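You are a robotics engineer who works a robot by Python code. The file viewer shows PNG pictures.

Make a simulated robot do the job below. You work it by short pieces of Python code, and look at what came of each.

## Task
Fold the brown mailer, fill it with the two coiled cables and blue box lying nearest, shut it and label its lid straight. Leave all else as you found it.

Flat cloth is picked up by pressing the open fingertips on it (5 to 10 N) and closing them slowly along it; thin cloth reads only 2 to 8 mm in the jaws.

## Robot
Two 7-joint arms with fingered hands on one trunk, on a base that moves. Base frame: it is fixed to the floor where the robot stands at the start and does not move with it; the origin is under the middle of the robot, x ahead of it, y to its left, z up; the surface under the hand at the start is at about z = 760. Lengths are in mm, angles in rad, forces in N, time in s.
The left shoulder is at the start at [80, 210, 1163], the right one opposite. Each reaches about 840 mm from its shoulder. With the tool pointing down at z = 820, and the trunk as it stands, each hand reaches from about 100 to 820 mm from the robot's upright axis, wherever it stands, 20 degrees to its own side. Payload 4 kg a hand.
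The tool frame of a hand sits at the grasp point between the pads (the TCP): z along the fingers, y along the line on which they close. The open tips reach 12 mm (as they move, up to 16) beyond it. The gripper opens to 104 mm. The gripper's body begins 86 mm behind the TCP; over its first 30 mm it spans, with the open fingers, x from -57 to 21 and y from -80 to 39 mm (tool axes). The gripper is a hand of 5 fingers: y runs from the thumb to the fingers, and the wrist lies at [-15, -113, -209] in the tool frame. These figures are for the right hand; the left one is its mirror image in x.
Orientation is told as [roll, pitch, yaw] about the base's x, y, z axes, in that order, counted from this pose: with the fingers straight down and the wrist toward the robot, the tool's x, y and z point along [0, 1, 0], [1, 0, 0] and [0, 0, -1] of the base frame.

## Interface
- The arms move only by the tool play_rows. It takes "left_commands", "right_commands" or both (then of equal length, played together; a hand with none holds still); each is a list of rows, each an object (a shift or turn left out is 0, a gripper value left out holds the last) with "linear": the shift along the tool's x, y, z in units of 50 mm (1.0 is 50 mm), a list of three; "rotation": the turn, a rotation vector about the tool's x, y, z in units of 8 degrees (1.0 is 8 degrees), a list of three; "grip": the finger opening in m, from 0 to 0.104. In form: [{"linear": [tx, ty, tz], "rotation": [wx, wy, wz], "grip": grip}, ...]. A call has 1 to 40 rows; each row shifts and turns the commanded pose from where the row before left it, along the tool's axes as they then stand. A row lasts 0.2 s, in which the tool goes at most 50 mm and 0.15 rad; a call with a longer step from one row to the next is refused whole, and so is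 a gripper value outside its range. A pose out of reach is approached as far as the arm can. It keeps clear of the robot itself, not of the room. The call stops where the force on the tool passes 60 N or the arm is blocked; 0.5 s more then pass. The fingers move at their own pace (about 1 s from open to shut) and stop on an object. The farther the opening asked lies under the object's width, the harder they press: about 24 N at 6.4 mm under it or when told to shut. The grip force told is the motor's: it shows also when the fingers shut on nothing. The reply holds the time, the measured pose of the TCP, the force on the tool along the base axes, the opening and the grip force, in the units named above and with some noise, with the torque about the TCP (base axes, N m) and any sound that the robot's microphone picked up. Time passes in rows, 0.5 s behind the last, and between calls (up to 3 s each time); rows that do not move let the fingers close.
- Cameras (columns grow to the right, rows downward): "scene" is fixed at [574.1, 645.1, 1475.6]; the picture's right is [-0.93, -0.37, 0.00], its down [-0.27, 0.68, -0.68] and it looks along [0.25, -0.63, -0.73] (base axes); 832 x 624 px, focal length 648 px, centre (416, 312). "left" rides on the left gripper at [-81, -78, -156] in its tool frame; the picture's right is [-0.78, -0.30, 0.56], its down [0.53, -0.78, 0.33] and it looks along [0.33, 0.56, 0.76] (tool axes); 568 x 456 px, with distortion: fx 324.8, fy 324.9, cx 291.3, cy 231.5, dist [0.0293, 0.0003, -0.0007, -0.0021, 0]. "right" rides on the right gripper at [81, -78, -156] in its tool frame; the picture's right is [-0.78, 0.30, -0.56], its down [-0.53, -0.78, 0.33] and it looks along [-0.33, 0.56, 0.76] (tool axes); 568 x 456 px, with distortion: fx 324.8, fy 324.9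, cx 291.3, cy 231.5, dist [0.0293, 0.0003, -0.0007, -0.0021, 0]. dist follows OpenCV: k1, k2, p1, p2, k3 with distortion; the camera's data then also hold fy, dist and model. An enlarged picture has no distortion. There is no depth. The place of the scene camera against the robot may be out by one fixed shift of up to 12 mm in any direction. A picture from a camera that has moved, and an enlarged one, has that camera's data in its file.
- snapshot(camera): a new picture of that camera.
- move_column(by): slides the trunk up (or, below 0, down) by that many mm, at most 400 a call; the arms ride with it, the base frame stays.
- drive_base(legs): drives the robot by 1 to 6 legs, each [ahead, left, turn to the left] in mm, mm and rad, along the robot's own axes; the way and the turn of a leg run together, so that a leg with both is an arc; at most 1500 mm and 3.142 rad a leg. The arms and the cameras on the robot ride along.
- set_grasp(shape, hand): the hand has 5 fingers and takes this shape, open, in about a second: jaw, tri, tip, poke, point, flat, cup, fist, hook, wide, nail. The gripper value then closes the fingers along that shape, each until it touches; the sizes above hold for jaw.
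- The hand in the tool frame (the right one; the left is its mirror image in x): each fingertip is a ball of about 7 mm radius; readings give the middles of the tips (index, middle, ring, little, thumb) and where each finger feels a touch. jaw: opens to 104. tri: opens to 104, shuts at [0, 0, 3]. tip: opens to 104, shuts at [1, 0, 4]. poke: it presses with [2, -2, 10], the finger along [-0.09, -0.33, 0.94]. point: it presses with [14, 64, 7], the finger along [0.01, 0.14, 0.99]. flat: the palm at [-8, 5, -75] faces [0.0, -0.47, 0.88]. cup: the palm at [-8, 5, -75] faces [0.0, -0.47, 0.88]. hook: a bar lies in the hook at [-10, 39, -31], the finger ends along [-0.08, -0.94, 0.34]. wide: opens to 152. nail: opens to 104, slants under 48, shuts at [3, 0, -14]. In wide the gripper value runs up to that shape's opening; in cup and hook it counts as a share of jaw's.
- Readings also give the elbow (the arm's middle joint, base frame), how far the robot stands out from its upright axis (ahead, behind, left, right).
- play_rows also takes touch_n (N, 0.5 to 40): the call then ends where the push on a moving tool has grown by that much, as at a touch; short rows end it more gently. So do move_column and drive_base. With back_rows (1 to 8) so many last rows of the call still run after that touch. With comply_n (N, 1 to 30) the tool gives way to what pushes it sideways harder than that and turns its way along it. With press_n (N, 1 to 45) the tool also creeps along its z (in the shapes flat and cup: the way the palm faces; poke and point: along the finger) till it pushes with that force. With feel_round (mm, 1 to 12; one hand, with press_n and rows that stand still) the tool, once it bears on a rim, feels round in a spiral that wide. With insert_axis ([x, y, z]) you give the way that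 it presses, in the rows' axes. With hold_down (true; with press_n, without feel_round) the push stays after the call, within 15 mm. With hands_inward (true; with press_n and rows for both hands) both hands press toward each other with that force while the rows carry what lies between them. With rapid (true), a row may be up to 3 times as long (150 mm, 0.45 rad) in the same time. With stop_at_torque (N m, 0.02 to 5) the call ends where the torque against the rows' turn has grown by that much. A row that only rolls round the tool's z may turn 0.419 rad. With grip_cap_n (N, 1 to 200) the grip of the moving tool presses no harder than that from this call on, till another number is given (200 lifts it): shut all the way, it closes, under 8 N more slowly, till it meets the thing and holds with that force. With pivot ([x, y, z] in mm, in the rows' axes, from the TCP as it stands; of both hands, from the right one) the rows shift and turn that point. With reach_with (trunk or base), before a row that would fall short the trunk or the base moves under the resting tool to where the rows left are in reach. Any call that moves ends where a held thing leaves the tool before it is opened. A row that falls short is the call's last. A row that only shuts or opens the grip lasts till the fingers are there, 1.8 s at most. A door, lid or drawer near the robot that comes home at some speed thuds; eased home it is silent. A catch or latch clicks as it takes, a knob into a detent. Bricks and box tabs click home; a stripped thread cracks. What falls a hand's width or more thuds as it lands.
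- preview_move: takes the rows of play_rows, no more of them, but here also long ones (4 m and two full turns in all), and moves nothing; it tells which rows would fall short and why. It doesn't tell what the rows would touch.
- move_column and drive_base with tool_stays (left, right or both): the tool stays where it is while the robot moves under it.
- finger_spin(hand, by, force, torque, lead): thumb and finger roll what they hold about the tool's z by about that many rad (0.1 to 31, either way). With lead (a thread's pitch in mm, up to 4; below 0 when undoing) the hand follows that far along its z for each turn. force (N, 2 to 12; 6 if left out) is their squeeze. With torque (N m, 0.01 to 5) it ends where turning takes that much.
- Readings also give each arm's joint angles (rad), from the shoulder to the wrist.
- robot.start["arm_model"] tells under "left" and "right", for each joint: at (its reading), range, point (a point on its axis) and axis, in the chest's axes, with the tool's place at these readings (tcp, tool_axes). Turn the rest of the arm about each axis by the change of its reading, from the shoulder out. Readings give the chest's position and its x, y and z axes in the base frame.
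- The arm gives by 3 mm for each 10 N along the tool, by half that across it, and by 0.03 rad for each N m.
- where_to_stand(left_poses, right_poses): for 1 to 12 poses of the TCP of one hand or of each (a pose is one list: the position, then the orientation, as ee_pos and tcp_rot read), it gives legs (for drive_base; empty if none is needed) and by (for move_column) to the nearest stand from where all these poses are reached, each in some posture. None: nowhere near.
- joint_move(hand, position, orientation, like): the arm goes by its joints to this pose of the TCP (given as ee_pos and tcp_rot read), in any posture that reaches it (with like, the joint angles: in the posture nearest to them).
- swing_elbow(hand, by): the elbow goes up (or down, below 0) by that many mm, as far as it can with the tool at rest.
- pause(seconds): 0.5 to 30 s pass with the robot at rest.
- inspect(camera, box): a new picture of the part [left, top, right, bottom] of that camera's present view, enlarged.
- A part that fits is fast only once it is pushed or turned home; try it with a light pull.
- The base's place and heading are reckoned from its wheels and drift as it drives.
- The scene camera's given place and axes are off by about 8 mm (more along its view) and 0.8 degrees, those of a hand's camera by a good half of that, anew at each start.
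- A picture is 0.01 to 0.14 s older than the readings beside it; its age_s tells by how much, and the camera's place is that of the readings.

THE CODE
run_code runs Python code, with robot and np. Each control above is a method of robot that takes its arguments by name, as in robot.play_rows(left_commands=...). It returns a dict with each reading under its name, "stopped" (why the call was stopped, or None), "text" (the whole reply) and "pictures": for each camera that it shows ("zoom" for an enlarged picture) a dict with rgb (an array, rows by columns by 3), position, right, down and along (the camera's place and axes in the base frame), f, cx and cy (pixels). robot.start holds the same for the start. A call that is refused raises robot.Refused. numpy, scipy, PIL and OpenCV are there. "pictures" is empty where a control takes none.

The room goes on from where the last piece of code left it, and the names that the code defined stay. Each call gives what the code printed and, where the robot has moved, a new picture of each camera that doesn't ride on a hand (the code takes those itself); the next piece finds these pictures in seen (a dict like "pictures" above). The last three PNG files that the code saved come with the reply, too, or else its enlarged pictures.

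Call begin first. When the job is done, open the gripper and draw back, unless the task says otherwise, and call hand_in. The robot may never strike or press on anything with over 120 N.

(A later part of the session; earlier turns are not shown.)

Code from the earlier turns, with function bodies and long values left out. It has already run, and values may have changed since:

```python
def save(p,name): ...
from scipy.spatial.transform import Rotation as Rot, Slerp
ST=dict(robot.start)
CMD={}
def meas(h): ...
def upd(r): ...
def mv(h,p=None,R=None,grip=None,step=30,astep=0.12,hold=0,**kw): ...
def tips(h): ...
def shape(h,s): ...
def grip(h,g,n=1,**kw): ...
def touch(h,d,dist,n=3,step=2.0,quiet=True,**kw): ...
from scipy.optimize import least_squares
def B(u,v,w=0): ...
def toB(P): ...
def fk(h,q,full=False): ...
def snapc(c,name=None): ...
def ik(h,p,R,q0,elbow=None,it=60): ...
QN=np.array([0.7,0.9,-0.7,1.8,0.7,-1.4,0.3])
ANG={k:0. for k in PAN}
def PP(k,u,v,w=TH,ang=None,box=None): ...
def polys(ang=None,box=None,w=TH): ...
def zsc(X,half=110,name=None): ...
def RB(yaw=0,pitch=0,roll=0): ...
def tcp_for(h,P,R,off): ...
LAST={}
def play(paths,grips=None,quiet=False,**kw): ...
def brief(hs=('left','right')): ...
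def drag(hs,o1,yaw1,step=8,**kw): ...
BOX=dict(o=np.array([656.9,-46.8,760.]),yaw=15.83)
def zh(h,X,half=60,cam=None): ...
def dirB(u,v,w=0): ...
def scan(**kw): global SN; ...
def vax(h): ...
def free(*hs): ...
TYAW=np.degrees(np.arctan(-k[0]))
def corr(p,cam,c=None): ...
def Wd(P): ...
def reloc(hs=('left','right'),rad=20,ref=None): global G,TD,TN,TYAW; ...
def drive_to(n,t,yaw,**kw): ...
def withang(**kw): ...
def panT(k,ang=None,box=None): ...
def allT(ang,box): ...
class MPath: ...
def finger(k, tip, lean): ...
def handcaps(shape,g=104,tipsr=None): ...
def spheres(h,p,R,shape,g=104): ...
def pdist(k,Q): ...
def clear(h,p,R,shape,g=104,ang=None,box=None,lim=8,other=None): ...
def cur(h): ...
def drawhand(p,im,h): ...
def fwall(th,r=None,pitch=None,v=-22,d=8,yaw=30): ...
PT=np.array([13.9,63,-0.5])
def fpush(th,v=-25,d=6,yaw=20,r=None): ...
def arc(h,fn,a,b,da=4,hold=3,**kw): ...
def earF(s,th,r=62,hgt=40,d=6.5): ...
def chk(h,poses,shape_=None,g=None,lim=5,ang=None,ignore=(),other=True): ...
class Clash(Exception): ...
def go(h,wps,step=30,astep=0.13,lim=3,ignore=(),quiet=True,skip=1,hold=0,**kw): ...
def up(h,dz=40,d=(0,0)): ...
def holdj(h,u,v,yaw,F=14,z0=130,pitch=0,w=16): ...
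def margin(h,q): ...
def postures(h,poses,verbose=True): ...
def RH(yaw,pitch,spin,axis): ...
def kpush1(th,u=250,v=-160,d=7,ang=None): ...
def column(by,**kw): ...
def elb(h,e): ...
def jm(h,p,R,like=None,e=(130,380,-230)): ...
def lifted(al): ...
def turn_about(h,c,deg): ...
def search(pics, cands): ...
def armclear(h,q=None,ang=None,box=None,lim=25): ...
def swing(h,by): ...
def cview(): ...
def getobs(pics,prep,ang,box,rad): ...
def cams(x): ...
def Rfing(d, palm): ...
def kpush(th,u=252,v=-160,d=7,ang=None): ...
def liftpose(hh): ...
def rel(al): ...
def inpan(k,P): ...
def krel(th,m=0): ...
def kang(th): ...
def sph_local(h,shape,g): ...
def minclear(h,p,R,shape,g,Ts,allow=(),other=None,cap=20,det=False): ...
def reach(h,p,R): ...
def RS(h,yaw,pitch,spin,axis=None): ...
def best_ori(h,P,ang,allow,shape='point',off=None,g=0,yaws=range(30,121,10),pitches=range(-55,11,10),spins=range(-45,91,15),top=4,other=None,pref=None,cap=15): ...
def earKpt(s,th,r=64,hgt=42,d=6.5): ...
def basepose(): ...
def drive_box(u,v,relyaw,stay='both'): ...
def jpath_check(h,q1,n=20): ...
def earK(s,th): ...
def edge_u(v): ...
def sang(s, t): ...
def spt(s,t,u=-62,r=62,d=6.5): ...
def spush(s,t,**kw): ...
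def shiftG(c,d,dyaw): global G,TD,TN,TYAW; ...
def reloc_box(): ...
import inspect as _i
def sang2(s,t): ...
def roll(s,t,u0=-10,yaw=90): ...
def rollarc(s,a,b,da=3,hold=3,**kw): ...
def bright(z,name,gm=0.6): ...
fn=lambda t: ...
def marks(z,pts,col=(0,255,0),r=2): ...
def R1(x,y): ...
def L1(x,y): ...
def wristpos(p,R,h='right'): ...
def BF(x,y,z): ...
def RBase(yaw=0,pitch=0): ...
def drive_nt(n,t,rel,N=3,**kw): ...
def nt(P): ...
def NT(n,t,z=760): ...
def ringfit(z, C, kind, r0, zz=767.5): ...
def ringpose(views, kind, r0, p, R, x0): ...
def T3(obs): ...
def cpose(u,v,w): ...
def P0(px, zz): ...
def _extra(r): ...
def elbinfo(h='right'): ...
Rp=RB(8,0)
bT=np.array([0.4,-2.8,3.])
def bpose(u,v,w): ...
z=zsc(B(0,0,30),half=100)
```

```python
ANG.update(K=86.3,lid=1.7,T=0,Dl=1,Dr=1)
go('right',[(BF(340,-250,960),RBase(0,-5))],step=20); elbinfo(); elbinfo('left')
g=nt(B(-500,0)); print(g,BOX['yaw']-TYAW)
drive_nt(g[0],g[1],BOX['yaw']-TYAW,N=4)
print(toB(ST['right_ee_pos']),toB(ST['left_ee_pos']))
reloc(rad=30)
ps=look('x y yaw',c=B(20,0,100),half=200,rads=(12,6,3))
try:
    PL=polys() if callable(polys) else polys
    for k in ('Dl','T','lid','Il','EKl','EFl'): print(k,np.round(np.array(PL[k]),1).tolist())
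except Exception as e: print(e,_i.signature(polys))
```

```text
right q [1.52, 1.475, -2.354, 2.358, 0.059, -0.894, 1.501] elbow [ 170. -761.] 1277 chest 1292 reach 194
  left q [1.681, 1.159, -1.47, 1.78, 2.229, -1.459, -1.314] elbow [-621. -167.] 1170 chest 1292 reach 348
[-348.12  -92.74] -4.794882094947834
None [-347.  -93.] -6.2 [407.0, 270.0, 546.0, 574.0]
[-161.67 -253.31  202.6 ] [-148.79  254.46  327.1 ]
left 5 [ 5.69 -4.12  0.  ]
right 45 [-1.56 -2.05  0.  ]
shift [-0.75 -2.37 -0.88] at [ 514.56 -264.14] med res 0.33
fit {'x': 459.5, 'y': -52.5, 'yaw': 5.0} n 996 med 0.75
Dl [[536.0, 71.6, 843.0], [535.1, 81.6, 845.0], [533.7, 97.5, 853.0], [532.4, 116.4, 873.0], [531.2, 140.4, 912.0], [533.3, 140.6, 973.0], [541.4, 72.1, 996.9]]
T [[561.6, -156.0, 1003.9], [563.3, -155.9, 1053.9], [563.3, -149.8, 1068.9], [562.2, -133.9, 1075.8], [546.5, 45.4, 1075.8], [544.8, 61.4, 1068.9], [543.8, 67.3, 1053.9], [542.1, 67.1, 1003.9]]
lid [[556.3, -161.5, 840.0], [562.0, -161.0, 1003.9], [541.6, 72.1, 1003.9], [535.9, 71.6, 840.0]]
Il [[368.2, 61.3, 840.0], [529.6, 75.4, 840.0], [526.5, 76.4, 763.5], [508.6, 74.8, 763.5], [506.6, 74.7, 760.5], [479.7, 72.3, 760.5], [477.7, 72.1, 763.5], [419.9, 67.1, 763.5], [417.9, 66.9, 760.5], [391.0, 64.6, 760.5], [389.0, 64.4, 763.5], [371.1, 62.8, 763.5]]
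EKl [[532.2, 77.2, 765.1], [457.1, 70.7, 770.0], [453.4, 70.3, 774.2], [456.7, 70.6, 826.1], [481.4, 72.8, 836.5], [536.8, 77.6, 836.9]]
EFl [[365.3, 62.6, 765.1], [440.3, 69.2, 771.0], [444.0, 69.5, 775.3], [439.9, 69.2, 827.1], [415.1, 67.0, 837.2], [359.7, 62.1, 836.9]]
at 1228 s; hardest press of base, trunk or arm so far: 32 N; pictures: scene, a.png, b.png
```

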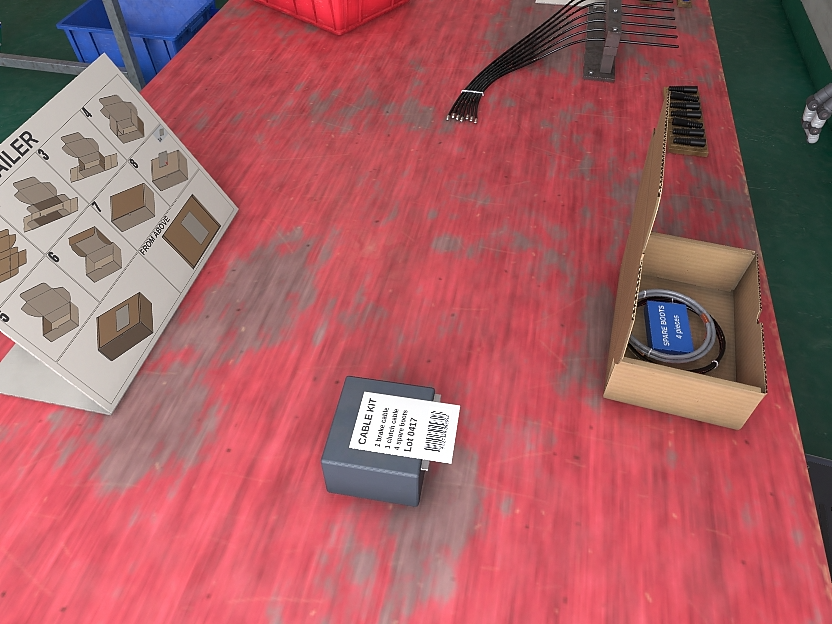

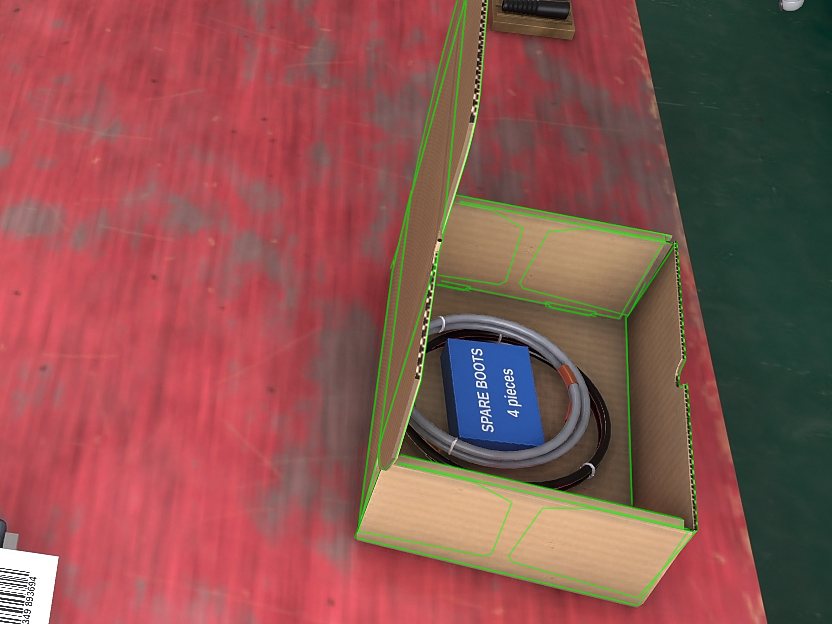

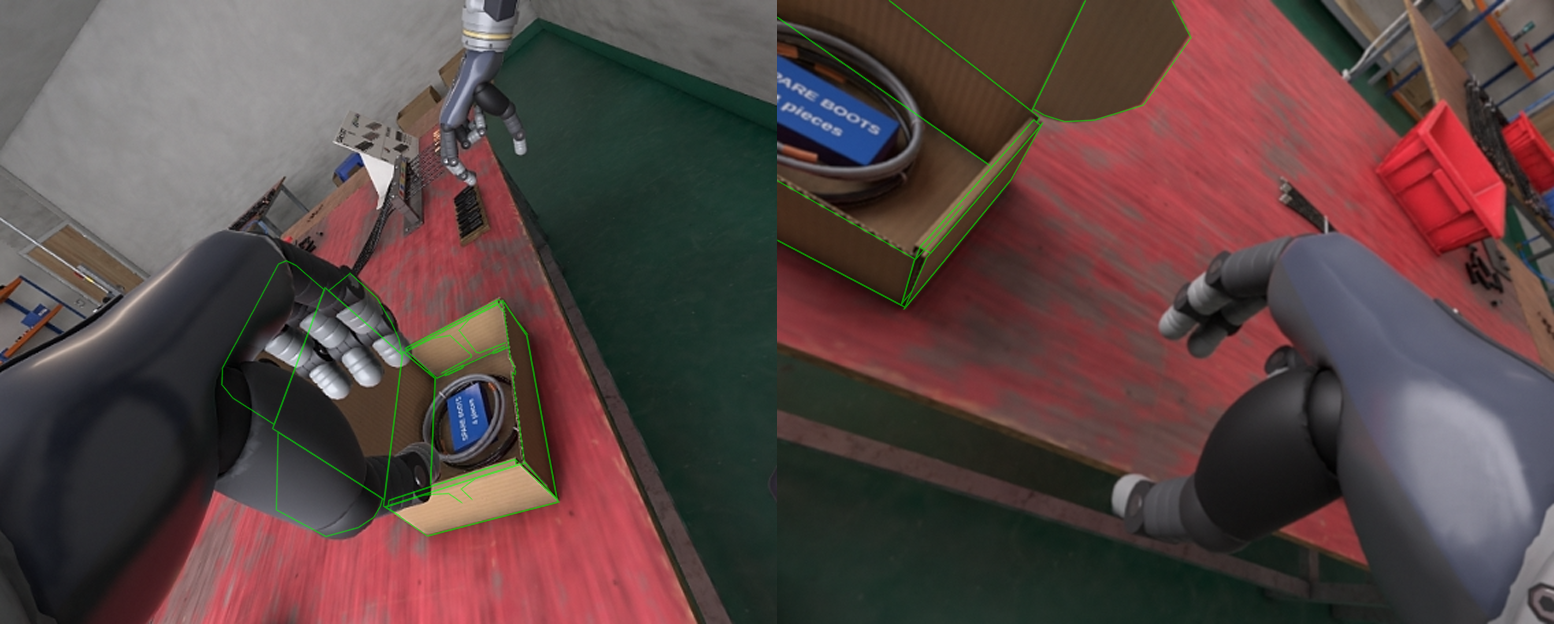

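```python
go('left',[(B(-160,270,190),RB(-70,-10))],step=20); elbinfo('left')
go('right',[(B(-160,-270,190),RB(70,-10))],step=20); elbinfo()
for i in range(2):
    column(-65,tool_stays='both'); elbinfo('left'); elbinfo()
g=nt(B(-440,0)); print(g)
drive_nt(g[0],g[1],BOX['yaw']-TYAW,N=1); elbinfo('left'); elbinfo()
reloc_box(); save(snapc('left'),'a.png')
```

```text
left q [1.794, 1.058, -1.792, 1.806, 1.805, -1.196, -1.309] elbow [-302.  368.] 1150 chest 1292 reach 343
  right q [1.372, 1.74, -2.389, 1.805, -0.202, 0.609, 1.127] elbow [-268. -599.] 1356 chest 1293 reach 343
None [-36.5, -99.2, 1272.7]
  left q [1.787, 1.091, -1.751, 1.845, 1.831, -1.216, -1.265] elbow [-302.  374.] 1138 chest 1273 reach 333
  right q [1.395, 1.798, -2.351, 1.843, -0.202, 0.63, 1.171] elbow [-278. -593.] 1352 chest 1273 reach 331
None [-36.9, -98.3, 1269.0]
  left q [1.787, 1.094, -1.745, 1.848, 1.834, -1.22, -1.26] elbow [-304.  378.] 1135 chest 1269 reach 331
  right q [1.396, 1.803, -2.347, 1.847, -0.201, 0.634, 1.173] elbow [-279. -597.] 1353 chest 1269 reach 332
[-288.58  -93.09]
None [-288.  -90.] -5.0 [405.0, 270.0, 534.0, 562.0]
  left q [1.789, 1.093, -1.745, 1.847, 1.834, -1.22, -1.264] elbow [-242.  375.] 1135 chest 1270 reach 333
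  right q [1.401, 1.801, -2.347, 1.848, -0.202, 0.632, 1.168] elbow [-212. -597.] 1349 chest 1270 reach 331
scene shift [ 0.42 -2.2  -0.04] box [460.03 -54.29   4.91]
at 1236 s; hardest press of base, trunk or arm so far: 32 N; pictures: scene, a.png
```

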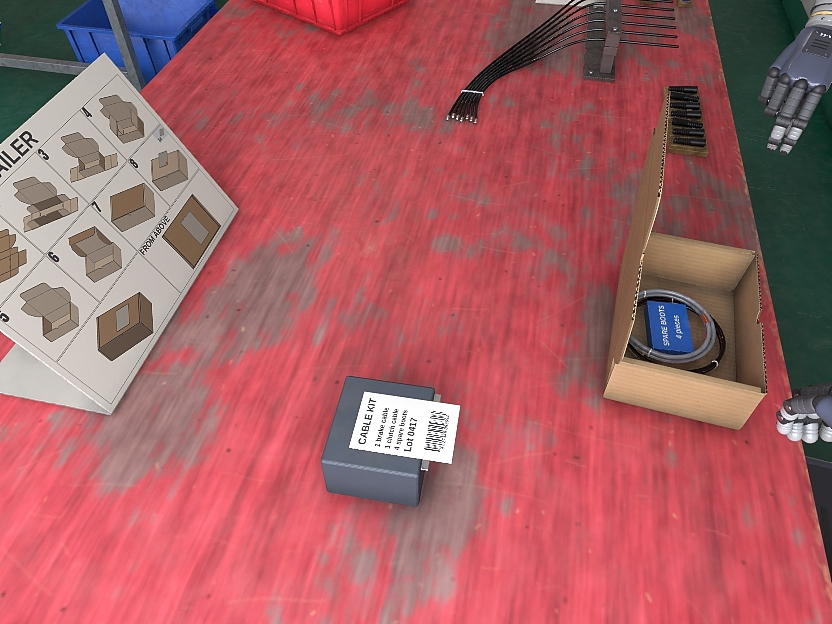

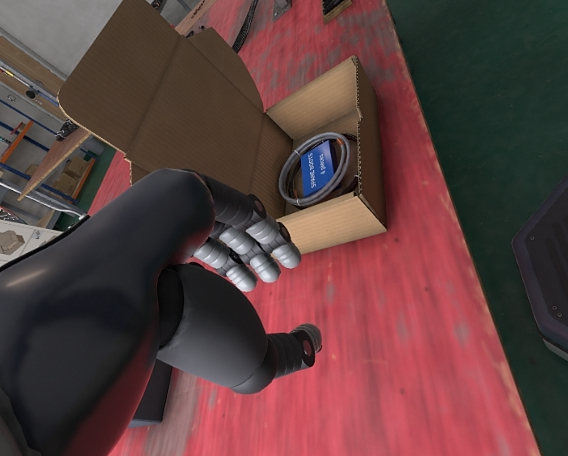

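```python
print(LAST.get('text','')[:0])
p,R=B(-140,-270,190),RB(70,-10)
for o in postures('right',[(p,R),(B(11,-12,140),RB(75,0)),(B(11,-12,35),RB(75,0))],verbose=False)[:6]: print(round(o[0],2),o[1],o[3],round(o[4]),jpath_check('right',o[1]))
```

```text
at 1236 s; hardest press of base, trunk or arm so far: 32 N; pictures: none, as the robot has not moved
```

```python
for h in ('left','right'):
    a,Q=fk(h,ST[h+'_joint angles']); print(a-meas(h)[0],np.degrees(Rot.from_matrix(Q@meas(h)[1].T).magnitude()),ST[h+'_joint angles'])
print(ST['chest position'],ST['chest axes'],QN)
print(ik('right',p,R,QN,elbow=elb('right',(60,480,-120))))
print(type(margin),type(ik),type(least_squares),type(Rot))
```

```text
[-3.51  0.15  1.31] 0.22133668377065094 [1.789, 1.093, -1.745, 1.847, 1.834, -1.22, -1.264]
[-2.94 -0.9   0.93] 0.12876578146373377 [1.401, 1.801, -2.347, 1.848, -0.202, 0.632, 1.168]
[26.2, -87.2, 1269.8] [[0.9962, 0.0876, -0.0024], [-0.0876, 0.9962, -0.0001], [0.0024, 0.0003, 1.0]] [ 0.7  0.9 -0.7  1.8  0.7 -1.4  0.3]
(array([ 1.84,  0.38, -1.2 ,  1.92,  1.3 , -1.98, -1.3 ]), np.float64(7.332879969925802))
<class 'function'> <class 'function'> <class 'function'> <class 'type'>
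at 1236 s; hardest press of base, trunk or arm so far: 32 N; pictures: none, as the robot has not moved
```

```python
p,R=B(-40,-230,170),RB(65,-10)
for o in postures('right',[(p,R),(B(11,-12,140),RB(70,0)),(B(11,-12,35),RB(70,0))],verbose=False)[:6]: print(round(o[0],2),o[1],o[3],round(o[4]),jpath_check('right',o[1]))
```

```text
0.38 [ 1.47  1.34 -1.97  1.76  2.06 -0.74 -1.21] [  90. -504.  -61.] 1134 ({}, np.float64(152.71924632172875), array([ -97., -329.,  153.]), array([  52., -230.,  213.]))
0.31 [ 1.56  0.62 -1.39  1.76  1.37 -1.46 -1.09] [  60. -382. -246.] 1013 ({}, np.float64(155.76584474749143), array([ -97., -334.,  156.]), array([  97., -230.,  228.]))
0.31 [ 1.56  0.63 -1.4   1.76 -1.77  1.45  2.05] [  60. -383. -245.] 1011 ({}, np.float64(170.0007216762749), array([-100., -261.,  170.]), array([ -40., -173.,  203.]))
0.3 [ 1.55  1.09 -1.78  1.76  1.77 -0.99 -1.09] [  64. -479. -134.] 1071 ({}, np.float64(151.07212145725816), array([ -97., -332.,  151.]), array([  63., -230.,  213.]))
0.27 [ 1.59  0.81 -1.57  1.76  1.52 -1.27 -1.07] [  54. -427. -207.] 1026 ({}, np.float64(151.43313732215483), array([ -97., -334.,  151.]), array([  80., -230.,  218.]))
0.27 [ 1.59  0.82 -1.57  1.76 -1.61  1.26  2.07] [  54. -428. -205.] 1028 ({}, np.float64(169.98921400216238), array([-100., -261.,  170.]), array([ -40., -190.,  194.]))
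at 1236 s; hardest press of base, trunk or arm so far: 32 N; pictures: none, as the robot has not moved
```

```python
p,R=B(-50,-360,210),RB(55,-10)
go('right',[(p,R)],step=20); elbinfo()
q,er=ik('right',p,R,np.array([1.55,1.09,-1.78,1.76,1.77,-0.99,-1.09]),elbow=elb('right',(60,490,-100))); print(q,er,jpath_check('right',q))
if er<2 and not jpath_check('right',q)[0]:
    jm('right',p,R,like=q); elbinfo()
```

```text
right q [1.504, 1.799, -2.267, 1.614, -0.173, 0.764, 1.292] elbow [-244. -596.] 1354 chest 1271 reach 388
[ 1.73  1.23 -1.67  1.61  2.   -1.14 -1.25] 0.02373717677389971 ({}, np.float64(181.26220635174798), array([ -53., -508.,  181.]), array([  82., -360.,  257.]))
R box [ -50.6 -359.4  210.2] Fbox [ 0.5  1.3 -0.8] g 60.5 0.1 err [-0.6  0.5  0.2] touch - elb z 1153.2
  q [1.742, 1.18, -1.614, 1.62, 1.939, -1.196, -1.225]
  right q [1.742, 1.18, -1.614, 1.62, 1.939, -1.196, -1.225] elbow [-312. -569.] 1153 chest 1269 reach 387
at 1242 s; hardest press of base, trunk or arm so far: 32 N; pictures: scene
```

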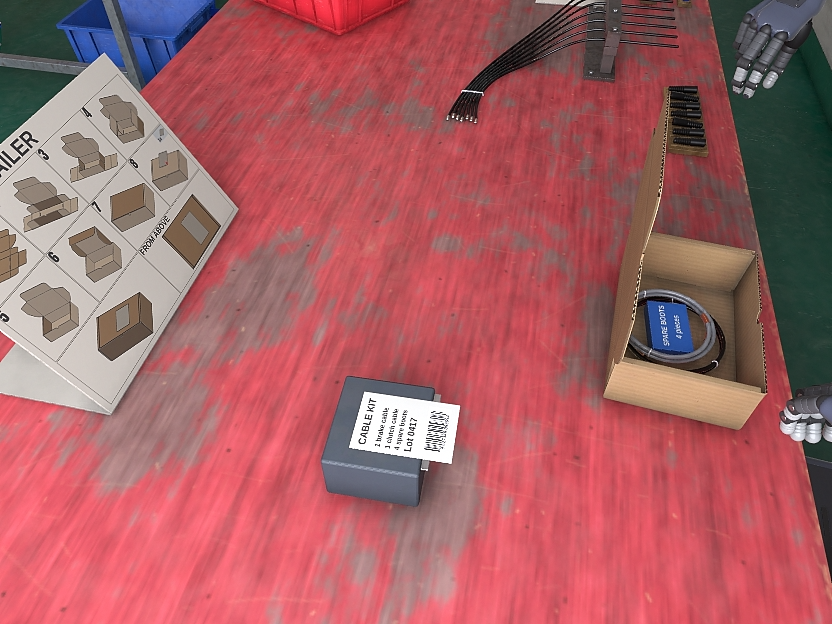

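```python
column(-100); elbinfo('left'); elbinfo()
go('right',[(B(-40,-300,160),RB(70,0))]); go('left',[(B(-100,300,160),None)]); elbinfo('left'); elbinfo()
def dang(s,t): return withang(**{'Dl' if s>0 else 'Dr':t})
def dpt(s,t,l=70,r=52,d=6.5):
    k='Dl' if s>0 else 'Dr'; a=dang(s,t); return PP(k,162+l,s*(117+r),-d,a),a,k
HP=(B(11,-14,33),RB(82,0)); oth=spheres('right',*HP,'tri',34)
print(clear('right',*HP,'tri',34,lim=15))
for t in (-12,0,30,60,90,115,138):
    P,a,k=dpt(1,t); print(t,toB(P).round(),best_ori('left',P,a,[('iD',k)],yaws=range(40,131,10),pitches=range(-60,1,10),spins=range(-45,91,15),top=3,other=oth,pref=np.array([90,-30,0])))
```

```text
None [23.3, -88.1, 1169.2]
  left q [1.785, 1.096, -1.742, 1.848, 1.836, -1.22, -1.258] elbow [-244.  379.] 1033 chest 1169 reach 332
  right q [1.742, 1.176, -1.607, 1.623, 1.93, -1.201, -1.218] elbow [-314. -568.] 1054 chest 1169 reach 386
  left q [1.772, 1.222, -1.562, 1.874, 1.986, -1.333, -1.185] elbow [-244.  391.] 1066 chest 1169 reach 325
  right q [1.494, 1.36, -1.541, 1.731, 1.916, -1.283, -1.061] elbow [-244. -597.] 1107 chest 1169 reach 361
{'palm-lid': 10, 'lP-lid': 14}
-12 [110. 166. 149.] [(-0.4, 130, 0, 30, 'iM-Dl'), (-1.2, 110, 0, -15, 'iP-Dl'), (-1.1, 120, 0, 15, 'iM-Dl')]
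0 [ 99. 169. 150.] [(3.3, 130, -30, 90, 'iM-Dl'), (2.2, 130, -10, 45, 'iM-Dl'), (1.4, 120, 0, 0, 'iM-Dl')]
30 [ 72. 166. 151.] [(9.4, 120, -40, 60, 'iM-Dl'), (10.1, 130, -40, 90, 'iM-Dl'), (8.7, 120, -30, 45, 'iM-Dl')]
60 [ 50. 150. 151.] [(15.0, 110, -50, 45, ''), (15.0, 110, -60, 60, ''), (15.0, 120, -50, 60, '')]
90 [ 39. 125. 152.] [(15.0, 90, -40, 0, ''), (15.0, 80, -40, 0, ''), (15.0, 100, -40, 0, '')]
115 [ 40. 102. 152.] [(15.0, 80, -40, 15, ''), (15.0, 70, -40, 0, ''), (15.0, 80, -50, 0, '')]
138 [ 50.  84. 151.] [(15.0, 60, -50, 0, ''), (15.0, 50, -40, 0, ''), (15.0, 60, -50, 15, '')]
at 1246 s; hardest press of base, trunk or arm so far: 32 N; pictures: scene
```

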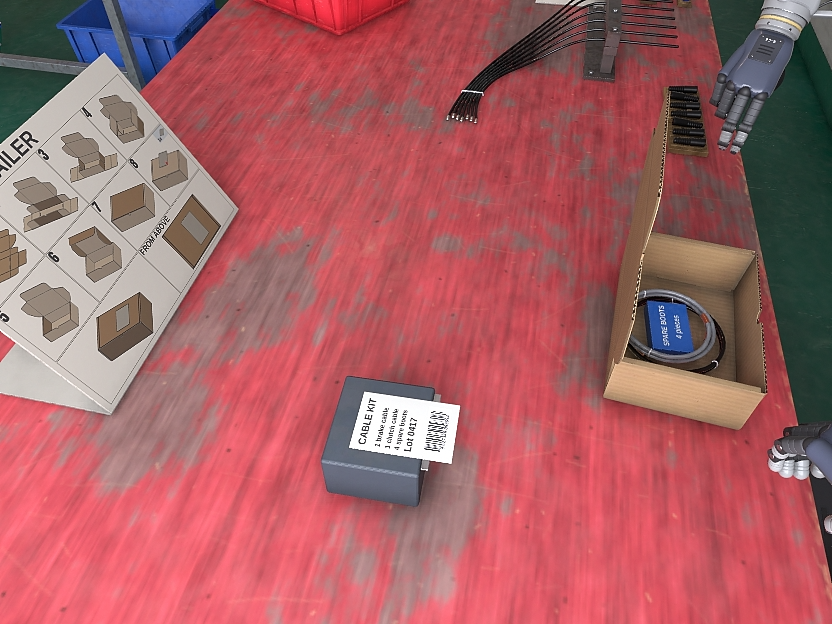

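```python
def dpush(s,t,**kw):
    h='left' if s>0 else 'right'; P,a,k=dpt(s,t,**kw)
    R=RS(h,np.interp(t,[0,30,60,90,115,140],[102,102,97,88,78,62]),np.interp(t,[0,60,140],[-32,-40,-45]),np.interp(t,[0,60,115],[25,15,0]))
    return tcp_for(h,P,R,PT),R
for t in (-14,0,15,30,45,60,90,115,138,150):
    p,R=dpush(1,t); print(t,round(reach('left',p,R)),clear('left',p,R,'point',0,ang=dang(1,max(t,0)),lim=8,other=('right',*HP,'tri',34)),clear('right',*HP,'tri',34,ang=dang(1,t),lim=12))
PS=postures('left',[dpush(1,t) for t in (-14,15,45,90,115,140)])
```

```text
-14 586 {} {'palm-lid': 10}
0 576 {'iM-Dl': -1, 'iD-Dl': -1} {'palm-lid': 10}
15 572 {'iD-Dl': -1, 'iM-Dl': 3} {'palm-lid': 10}
30 566 {'iD-Dl': -1, 'iM-Dl': 7} {'palm-lid': 10}
45 552 {'iD-Dl': -1} {'palm-lid': 10}
60 538 {'iD-Dl': -1} {'palm-lid': 10}
90 500 {'iD-Dl': -1} {'palm-lid': 10}
115 465 {'iD-Dl': -1} {'palm-lid': 10}
138 411 {'iD-Dl': -1} {'palm-lid': 10}
150 411 {'iD-Dl': -1} {'palm-lid': 10}
0.27 [ 0.56  1.28 -1.76  0.33 -0.39  1.71  1.52] 0.2 [312. 379. -80.] 1003
0.22 [ 0.55  1.2  -1.26  0.33 -0.88  1.76  1.59] 0.3 [ 304.  372. -113.] 898
0.22 [ 0.55  1.2  -1.22  0.33  2.23 -1.76 -1.55] 0.3 [ 304.  371. -115.] 896
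0.17 [ 0.51  1.37 -2.37  0.33  0.23  1.7   1.42] 0.2 [330. 366. -43.] 1101
0.16 [ 0.52  1.15 -0.92  0.33 -1.2   1.8   1.62] 0.4 [ 303.  359. -132.] 877
0.15 [ 0.52  1.15 -0.89  0.33  1.92 -1.81 -1.52] 0.4 [ 303.  357. -133.] 877
at 1246 s; hardest press of base, trunk or arm so far: 32 N; pictures: none, as the robot has not moved
```

```python
grip('right',34,quiet=True)
R=RB(72,0)
go('right',[(B(-10,-100,140),R),(B(6,-8,130),R),(B(8,-8,44),R)],hold=2); elbinfo()
touch('right',[0,0,-1],16,n=2,step=1.2); print([toB(t).round() for t in tips('right')[[0,1,4]]])
play({'right':[CMD['right']]*9},press_n=13,hold_down=True)
shape('left','point')
p,R=dpush(1,-14)
go('left',[(p+dirB(-120,130,20),R)],step=25); elbinfo('left')
go('left',[(p+dirB(0,60,0),R),(p,R)],step=15,hold=2); elbinfo('left'); print(toB(tips('left')[0]))
look('x y yaw lid Dl',c=B(50,80,120),half=160)
```

```text
right q [0.648, 1.197, -1.798, 1.621, 1.354, -0.744, -0.297] elbow [ -26. -508.] 1063 chest 1168 reach 388
  STOP: stopped in row 10 (right hand): the force on the tool changed by as much as was asked; the
[array([ 8., 16., 32.]), array([24., 11., 32.]), array([  1., -33.,  34.])]
R box [ 9.  -8.1 35.8] Fbox [-0.7 -0.4 12.3] g 32.1 0.0 err [0. 0. 0.] touch t elb z 1062.8
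  left q [1.098, 1.197, -1.443, 0.738, 2.313, -1.897, -1.557] elbow [-57. 362.] 1057 chest 1170 reach 545
Traceback (most recent call last):
  File "code188", line 9, in <module>
    go('left',[(p+dirB(0,60,0),R),(p,R)],step=15,hold=2); elbinfo('left'); print(toB(tips('left')[0]))
    ~~^^^^^^^^^^^^^^^^^^^^^^^^^^^^^^^^^^^^^^^^^^^^^^^^^^
  File "code43", line 15, in go
    if not t.startswith('every row is in reach'): raise Clash(t)
                                                  ^^^^^^^^^^^^^^
Clash: left hand would fall short: row 10 (row 10: joint 4 at its end (1 is at the shoulder); short by 13.0 mm and 0.0 rad; another posture of the arm reaches the last pose; with reach_with the robot looks for a place from which the rows are in reach)
left fingertips at the last pose, as now bent (base frame): [[556.0, 122.0, 907.0], [571.0, 213.0, 914.0], [585.0, 220.0, 913.0], [597.0, 224.0, 911.0], [549.0, 161.0, 917.0]]
at 1259 s; hardest press of base, trunk or arm so far: 32 N; pictures: scene
```

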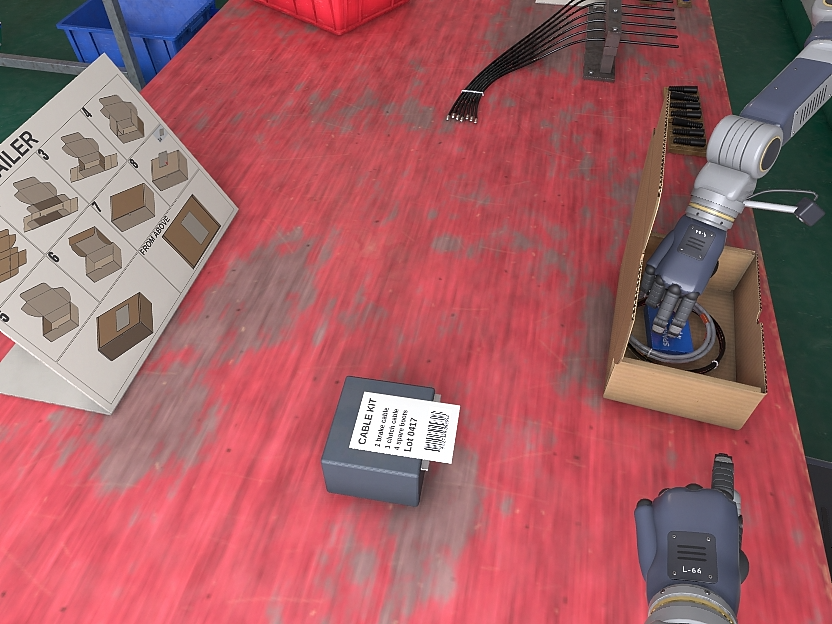

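```python
upd(robot.pause(seconds=1)); brief(['right']); print([toB(t).round(1) for t in tips('right')[[0,1,4]]])
z=zsc(B(0,0,30),half=70); save(z,'a.png'); save(zh('right',B(8,-8,25),half=130),'b.png')
```

```text
R box [ 8.6 -8.3 35.1] Fbox [-0.2 -1.3 13.1] g 35.0 0.1 err [-0.4 -0.2 -0.7] touch it elb z 1063.0
[array([ 7.9, 17.8, 30.9]), array([24.1, 12.2, 31.1]), array([  0.9, -33. ,  32.6])]
at 1260 s; hardest press of base, trunk or arm so far: 32 N; pictures: scene, a.png, b.png
```

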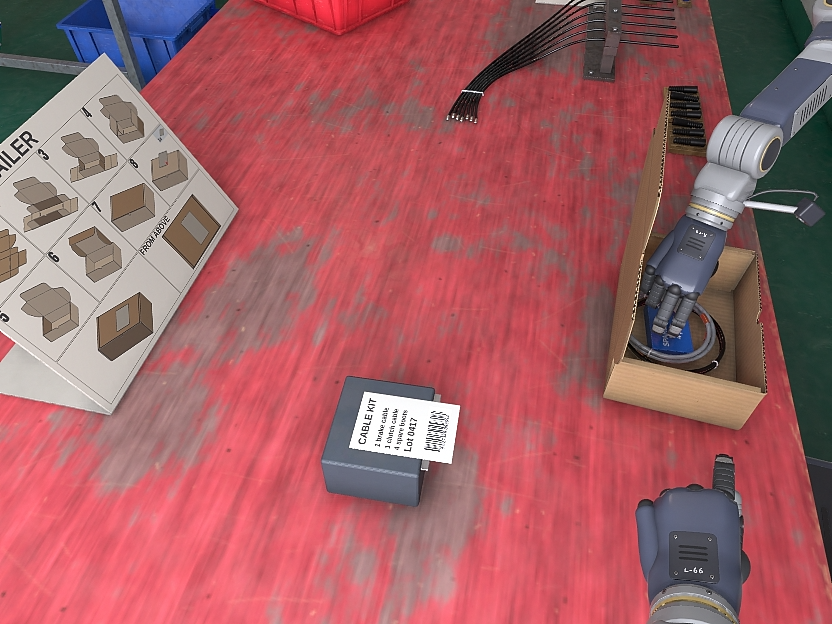

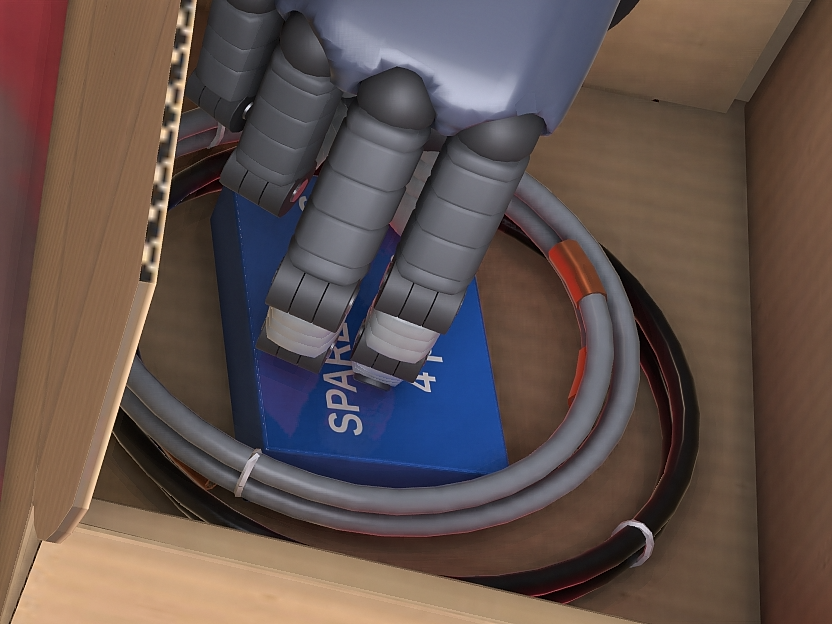

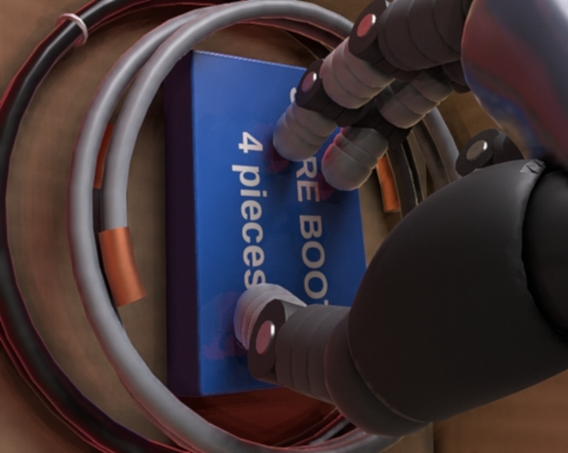

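```python
fn=lambda t: dpush(1,t)
p,R=fn(-10)
go('left',[(p+dirB(-30,45,5),R),(p+dirB(0,30,0),R),(p,R)],step=12,hold=2); elbinfo('left'); print(toB(tips('left')[0]))
arc('left',fn,-10,30,da=3); elbinfo('left')
arc('left',fn,30,60,da=3); elbinfo('left')
ANG.update(Dl=55,lid=6)
look('x y yaw lid Dl',c=B(50,80,120),half=160,rads=(20,10,5,3))
```

```text
left q [0.602, 1.211, -1.395, 0.401, 2.388, -1.726, -1.552] elbow [ 45. 269.] 1059 chest 1170 reach 582
[107.25 169.87 146.19]
L box [ 75.7 220.3 111.1] Fbox [ 1.5  0.7 -0.3] g 0.0 0.2 err [-0.4  2.6 -1. ] touch i elb z 1041.3
  left q [0.728, 1.136, -1.375, 0.588, 2.37, -1.716, -1.583] elbow [ 16. 290.] 1041 chest 1170 reach 566
L box [ 54.1 199.9 108.2] Fbox [ 4.1  3.8 -0.2] g 0.0 0.1 err [-0.3  1.3 -0.8] touch i elb z 1016.4
  left q [0.871, 1.038, -1.389, 0.808, 2.382, -1.606, -1.587] elbow [-22. 307.] 1016 chest 1171 reach 537
fit {'x': 459.5, 'y': -54.6, 'yaw': 5.0, 'lid': 9.4, 'Dl': 51.8} n 755 med 0.89
at 1271 s; hardest press of base, trunk or arm so far: 32 N; pictures: scene, a.png, b.png
```

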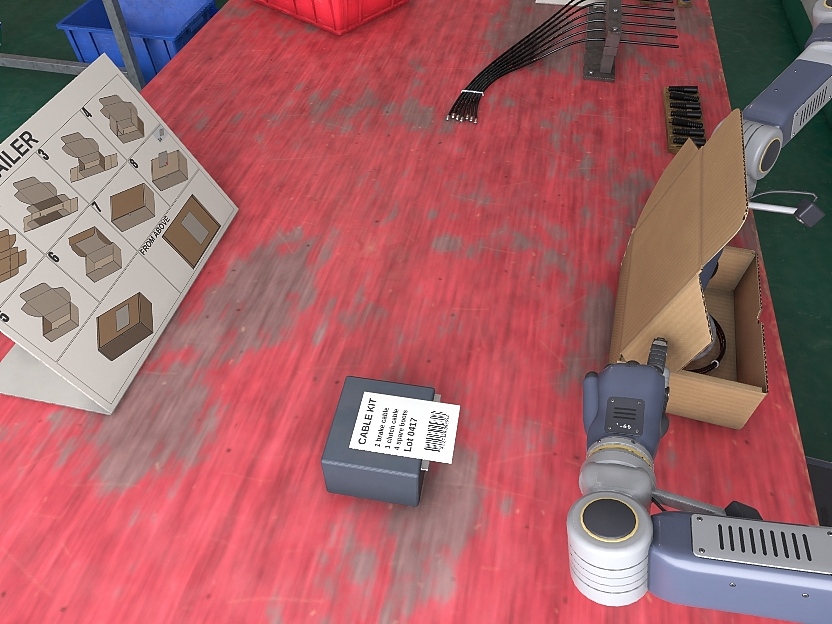

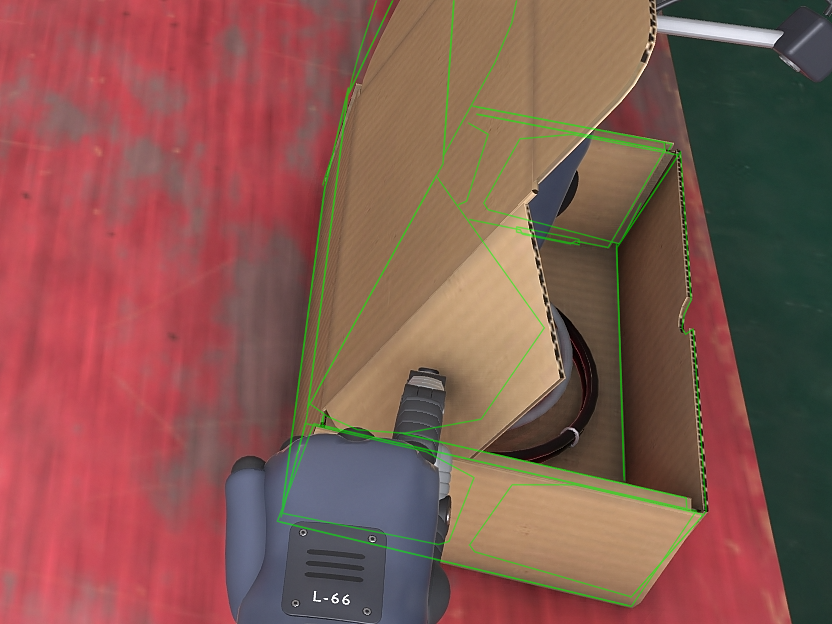

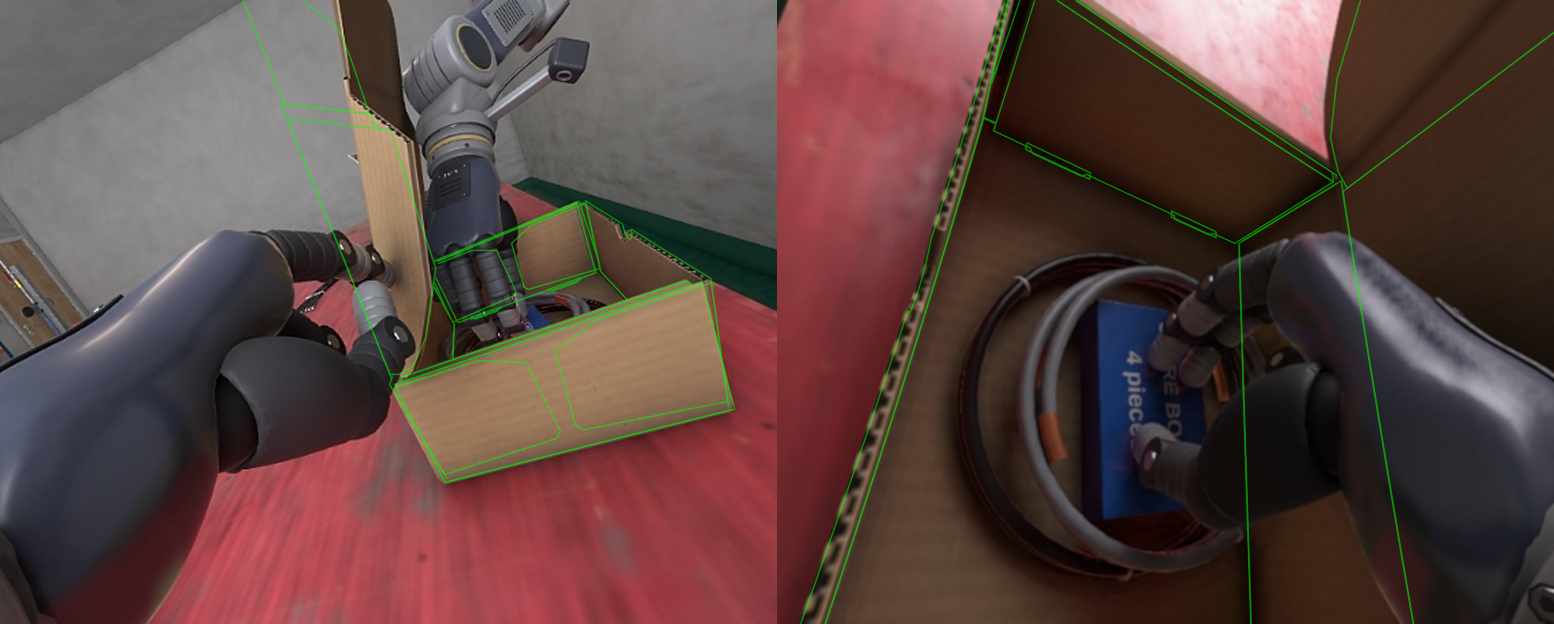

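```python
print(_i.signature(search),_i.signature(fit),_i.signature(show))
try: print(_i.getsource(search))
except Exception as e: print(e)
ANG.update(K=89,lid=17,Dl=40)
ps=look('K lid Dl',c=B(50,80,150),half=200,rads=(25,12,6,3))
brief()
```

```text
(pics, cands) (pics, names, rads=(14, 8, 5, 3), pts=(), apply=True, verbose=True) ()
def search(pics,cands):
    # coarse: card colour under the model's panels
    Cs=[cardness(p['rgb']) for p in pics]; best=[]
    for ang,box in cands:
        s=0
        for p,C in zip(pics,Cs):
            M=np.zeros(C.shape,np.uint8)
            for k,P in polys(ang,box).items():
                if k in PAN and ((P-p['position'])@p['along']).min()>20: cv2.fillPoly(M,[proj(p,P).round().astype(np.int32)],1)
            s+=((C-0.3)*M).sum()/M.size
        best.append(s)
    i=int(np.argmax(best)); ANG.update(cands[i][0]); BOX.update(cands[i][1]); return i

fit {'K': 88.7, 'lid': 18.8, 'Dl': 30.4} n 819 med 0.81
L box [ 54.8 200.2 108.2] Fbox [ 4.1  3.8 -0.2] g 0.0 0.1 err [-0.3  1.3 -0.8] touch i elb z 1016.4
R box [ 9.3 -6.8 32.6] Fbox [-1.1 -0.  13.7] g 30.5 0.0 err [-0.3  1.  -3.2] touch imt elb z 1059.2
at 1271 s; hardest press of base, trunk or arm so far: 32 N; pictures: a.png, b.png
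```

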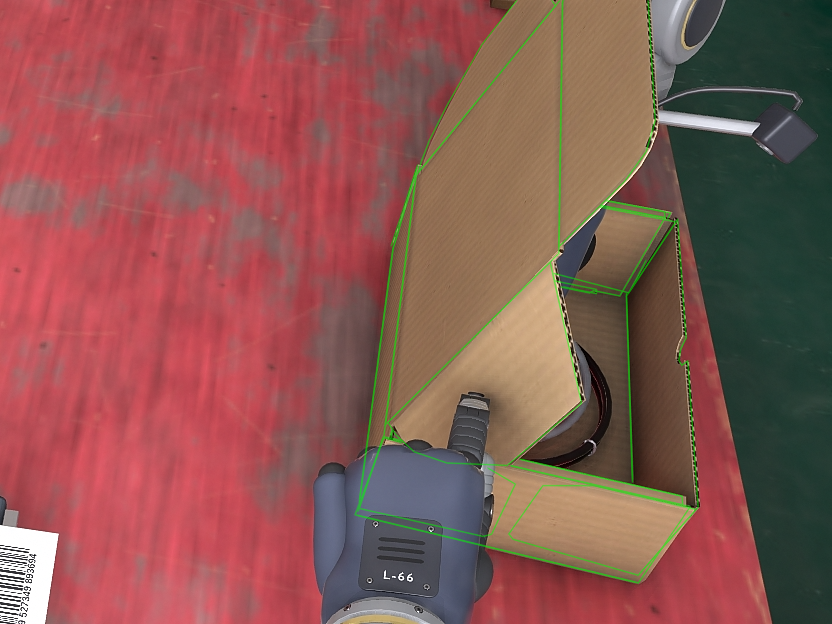

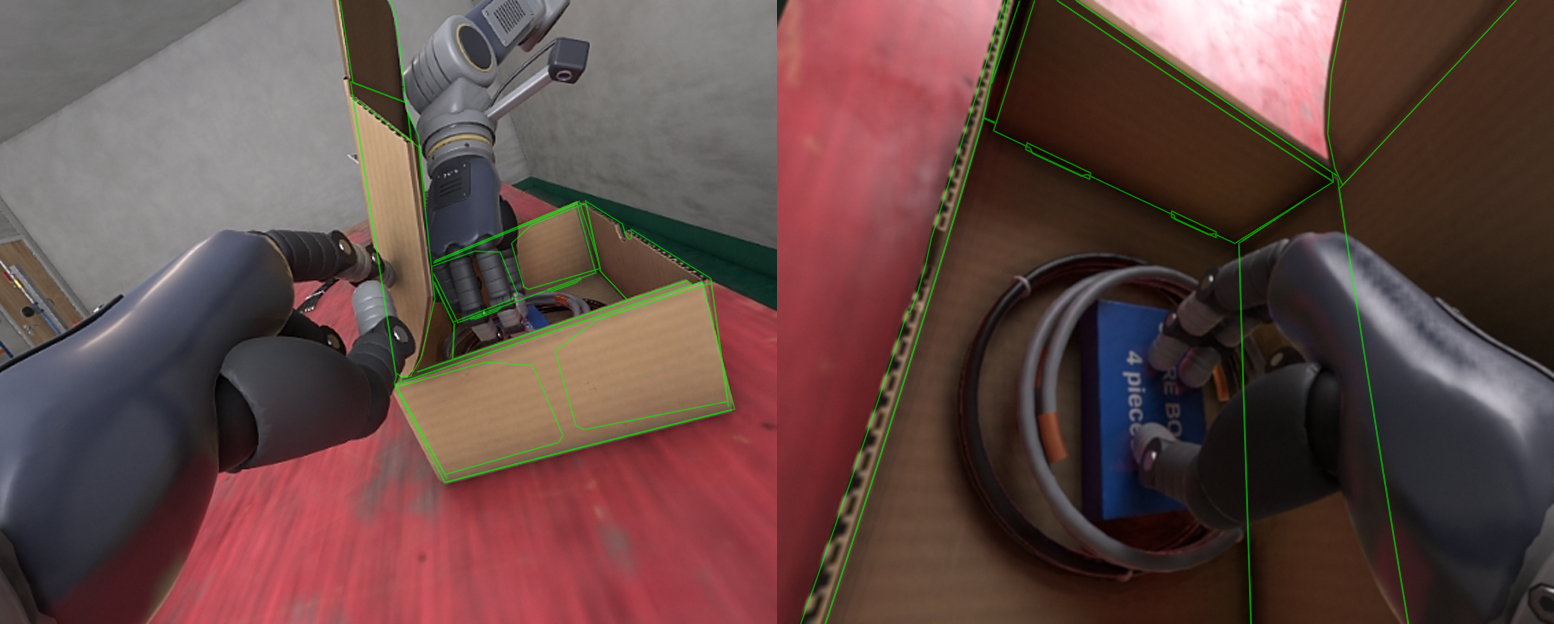

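```python
print(toB(tips('left')[0]),toB(dpt(1,30)[0]))
p,R=fn(28)
mv('left',p,R,step=5,hold=2)
arc('left',fn,28,80,da=3); elbinfo('left')
ANG.update(Dl=78)
ps=look('K lid Dl',c=B(50,80,150),half=200,rads=(20,10,5,3))
```

```text
[ 51.   151.09 150.62] [ 46.05 166.08 141.1 ]
L box [ 51.5 220.7 103.3] Fbox [2.1 0.6 1.1] g 96.0 0.0 err [ 0.1  2.1 -0.1] touch i elb z 1031.5
L box [ 20.2 183.5  87.2] Fbox [0.5 2.1 0.6] g 96.0 0.1 err [-1.4  1.7 -1.4] touch i elb z 979.9
  left q [1.059, 0.897, -1.433, 1.051, 2.297, -1.487, -1.63] elbow [-76. 315.] 980 chest 1171 reach 501
fit {'K': 90.3, 'lid': 9.5, 'Dl': 81.0} n 910 med 0.5
at 1277 s; hardest press of base, trunk or arm so far: 32 N; pictures: scene, a.png, b.png
```

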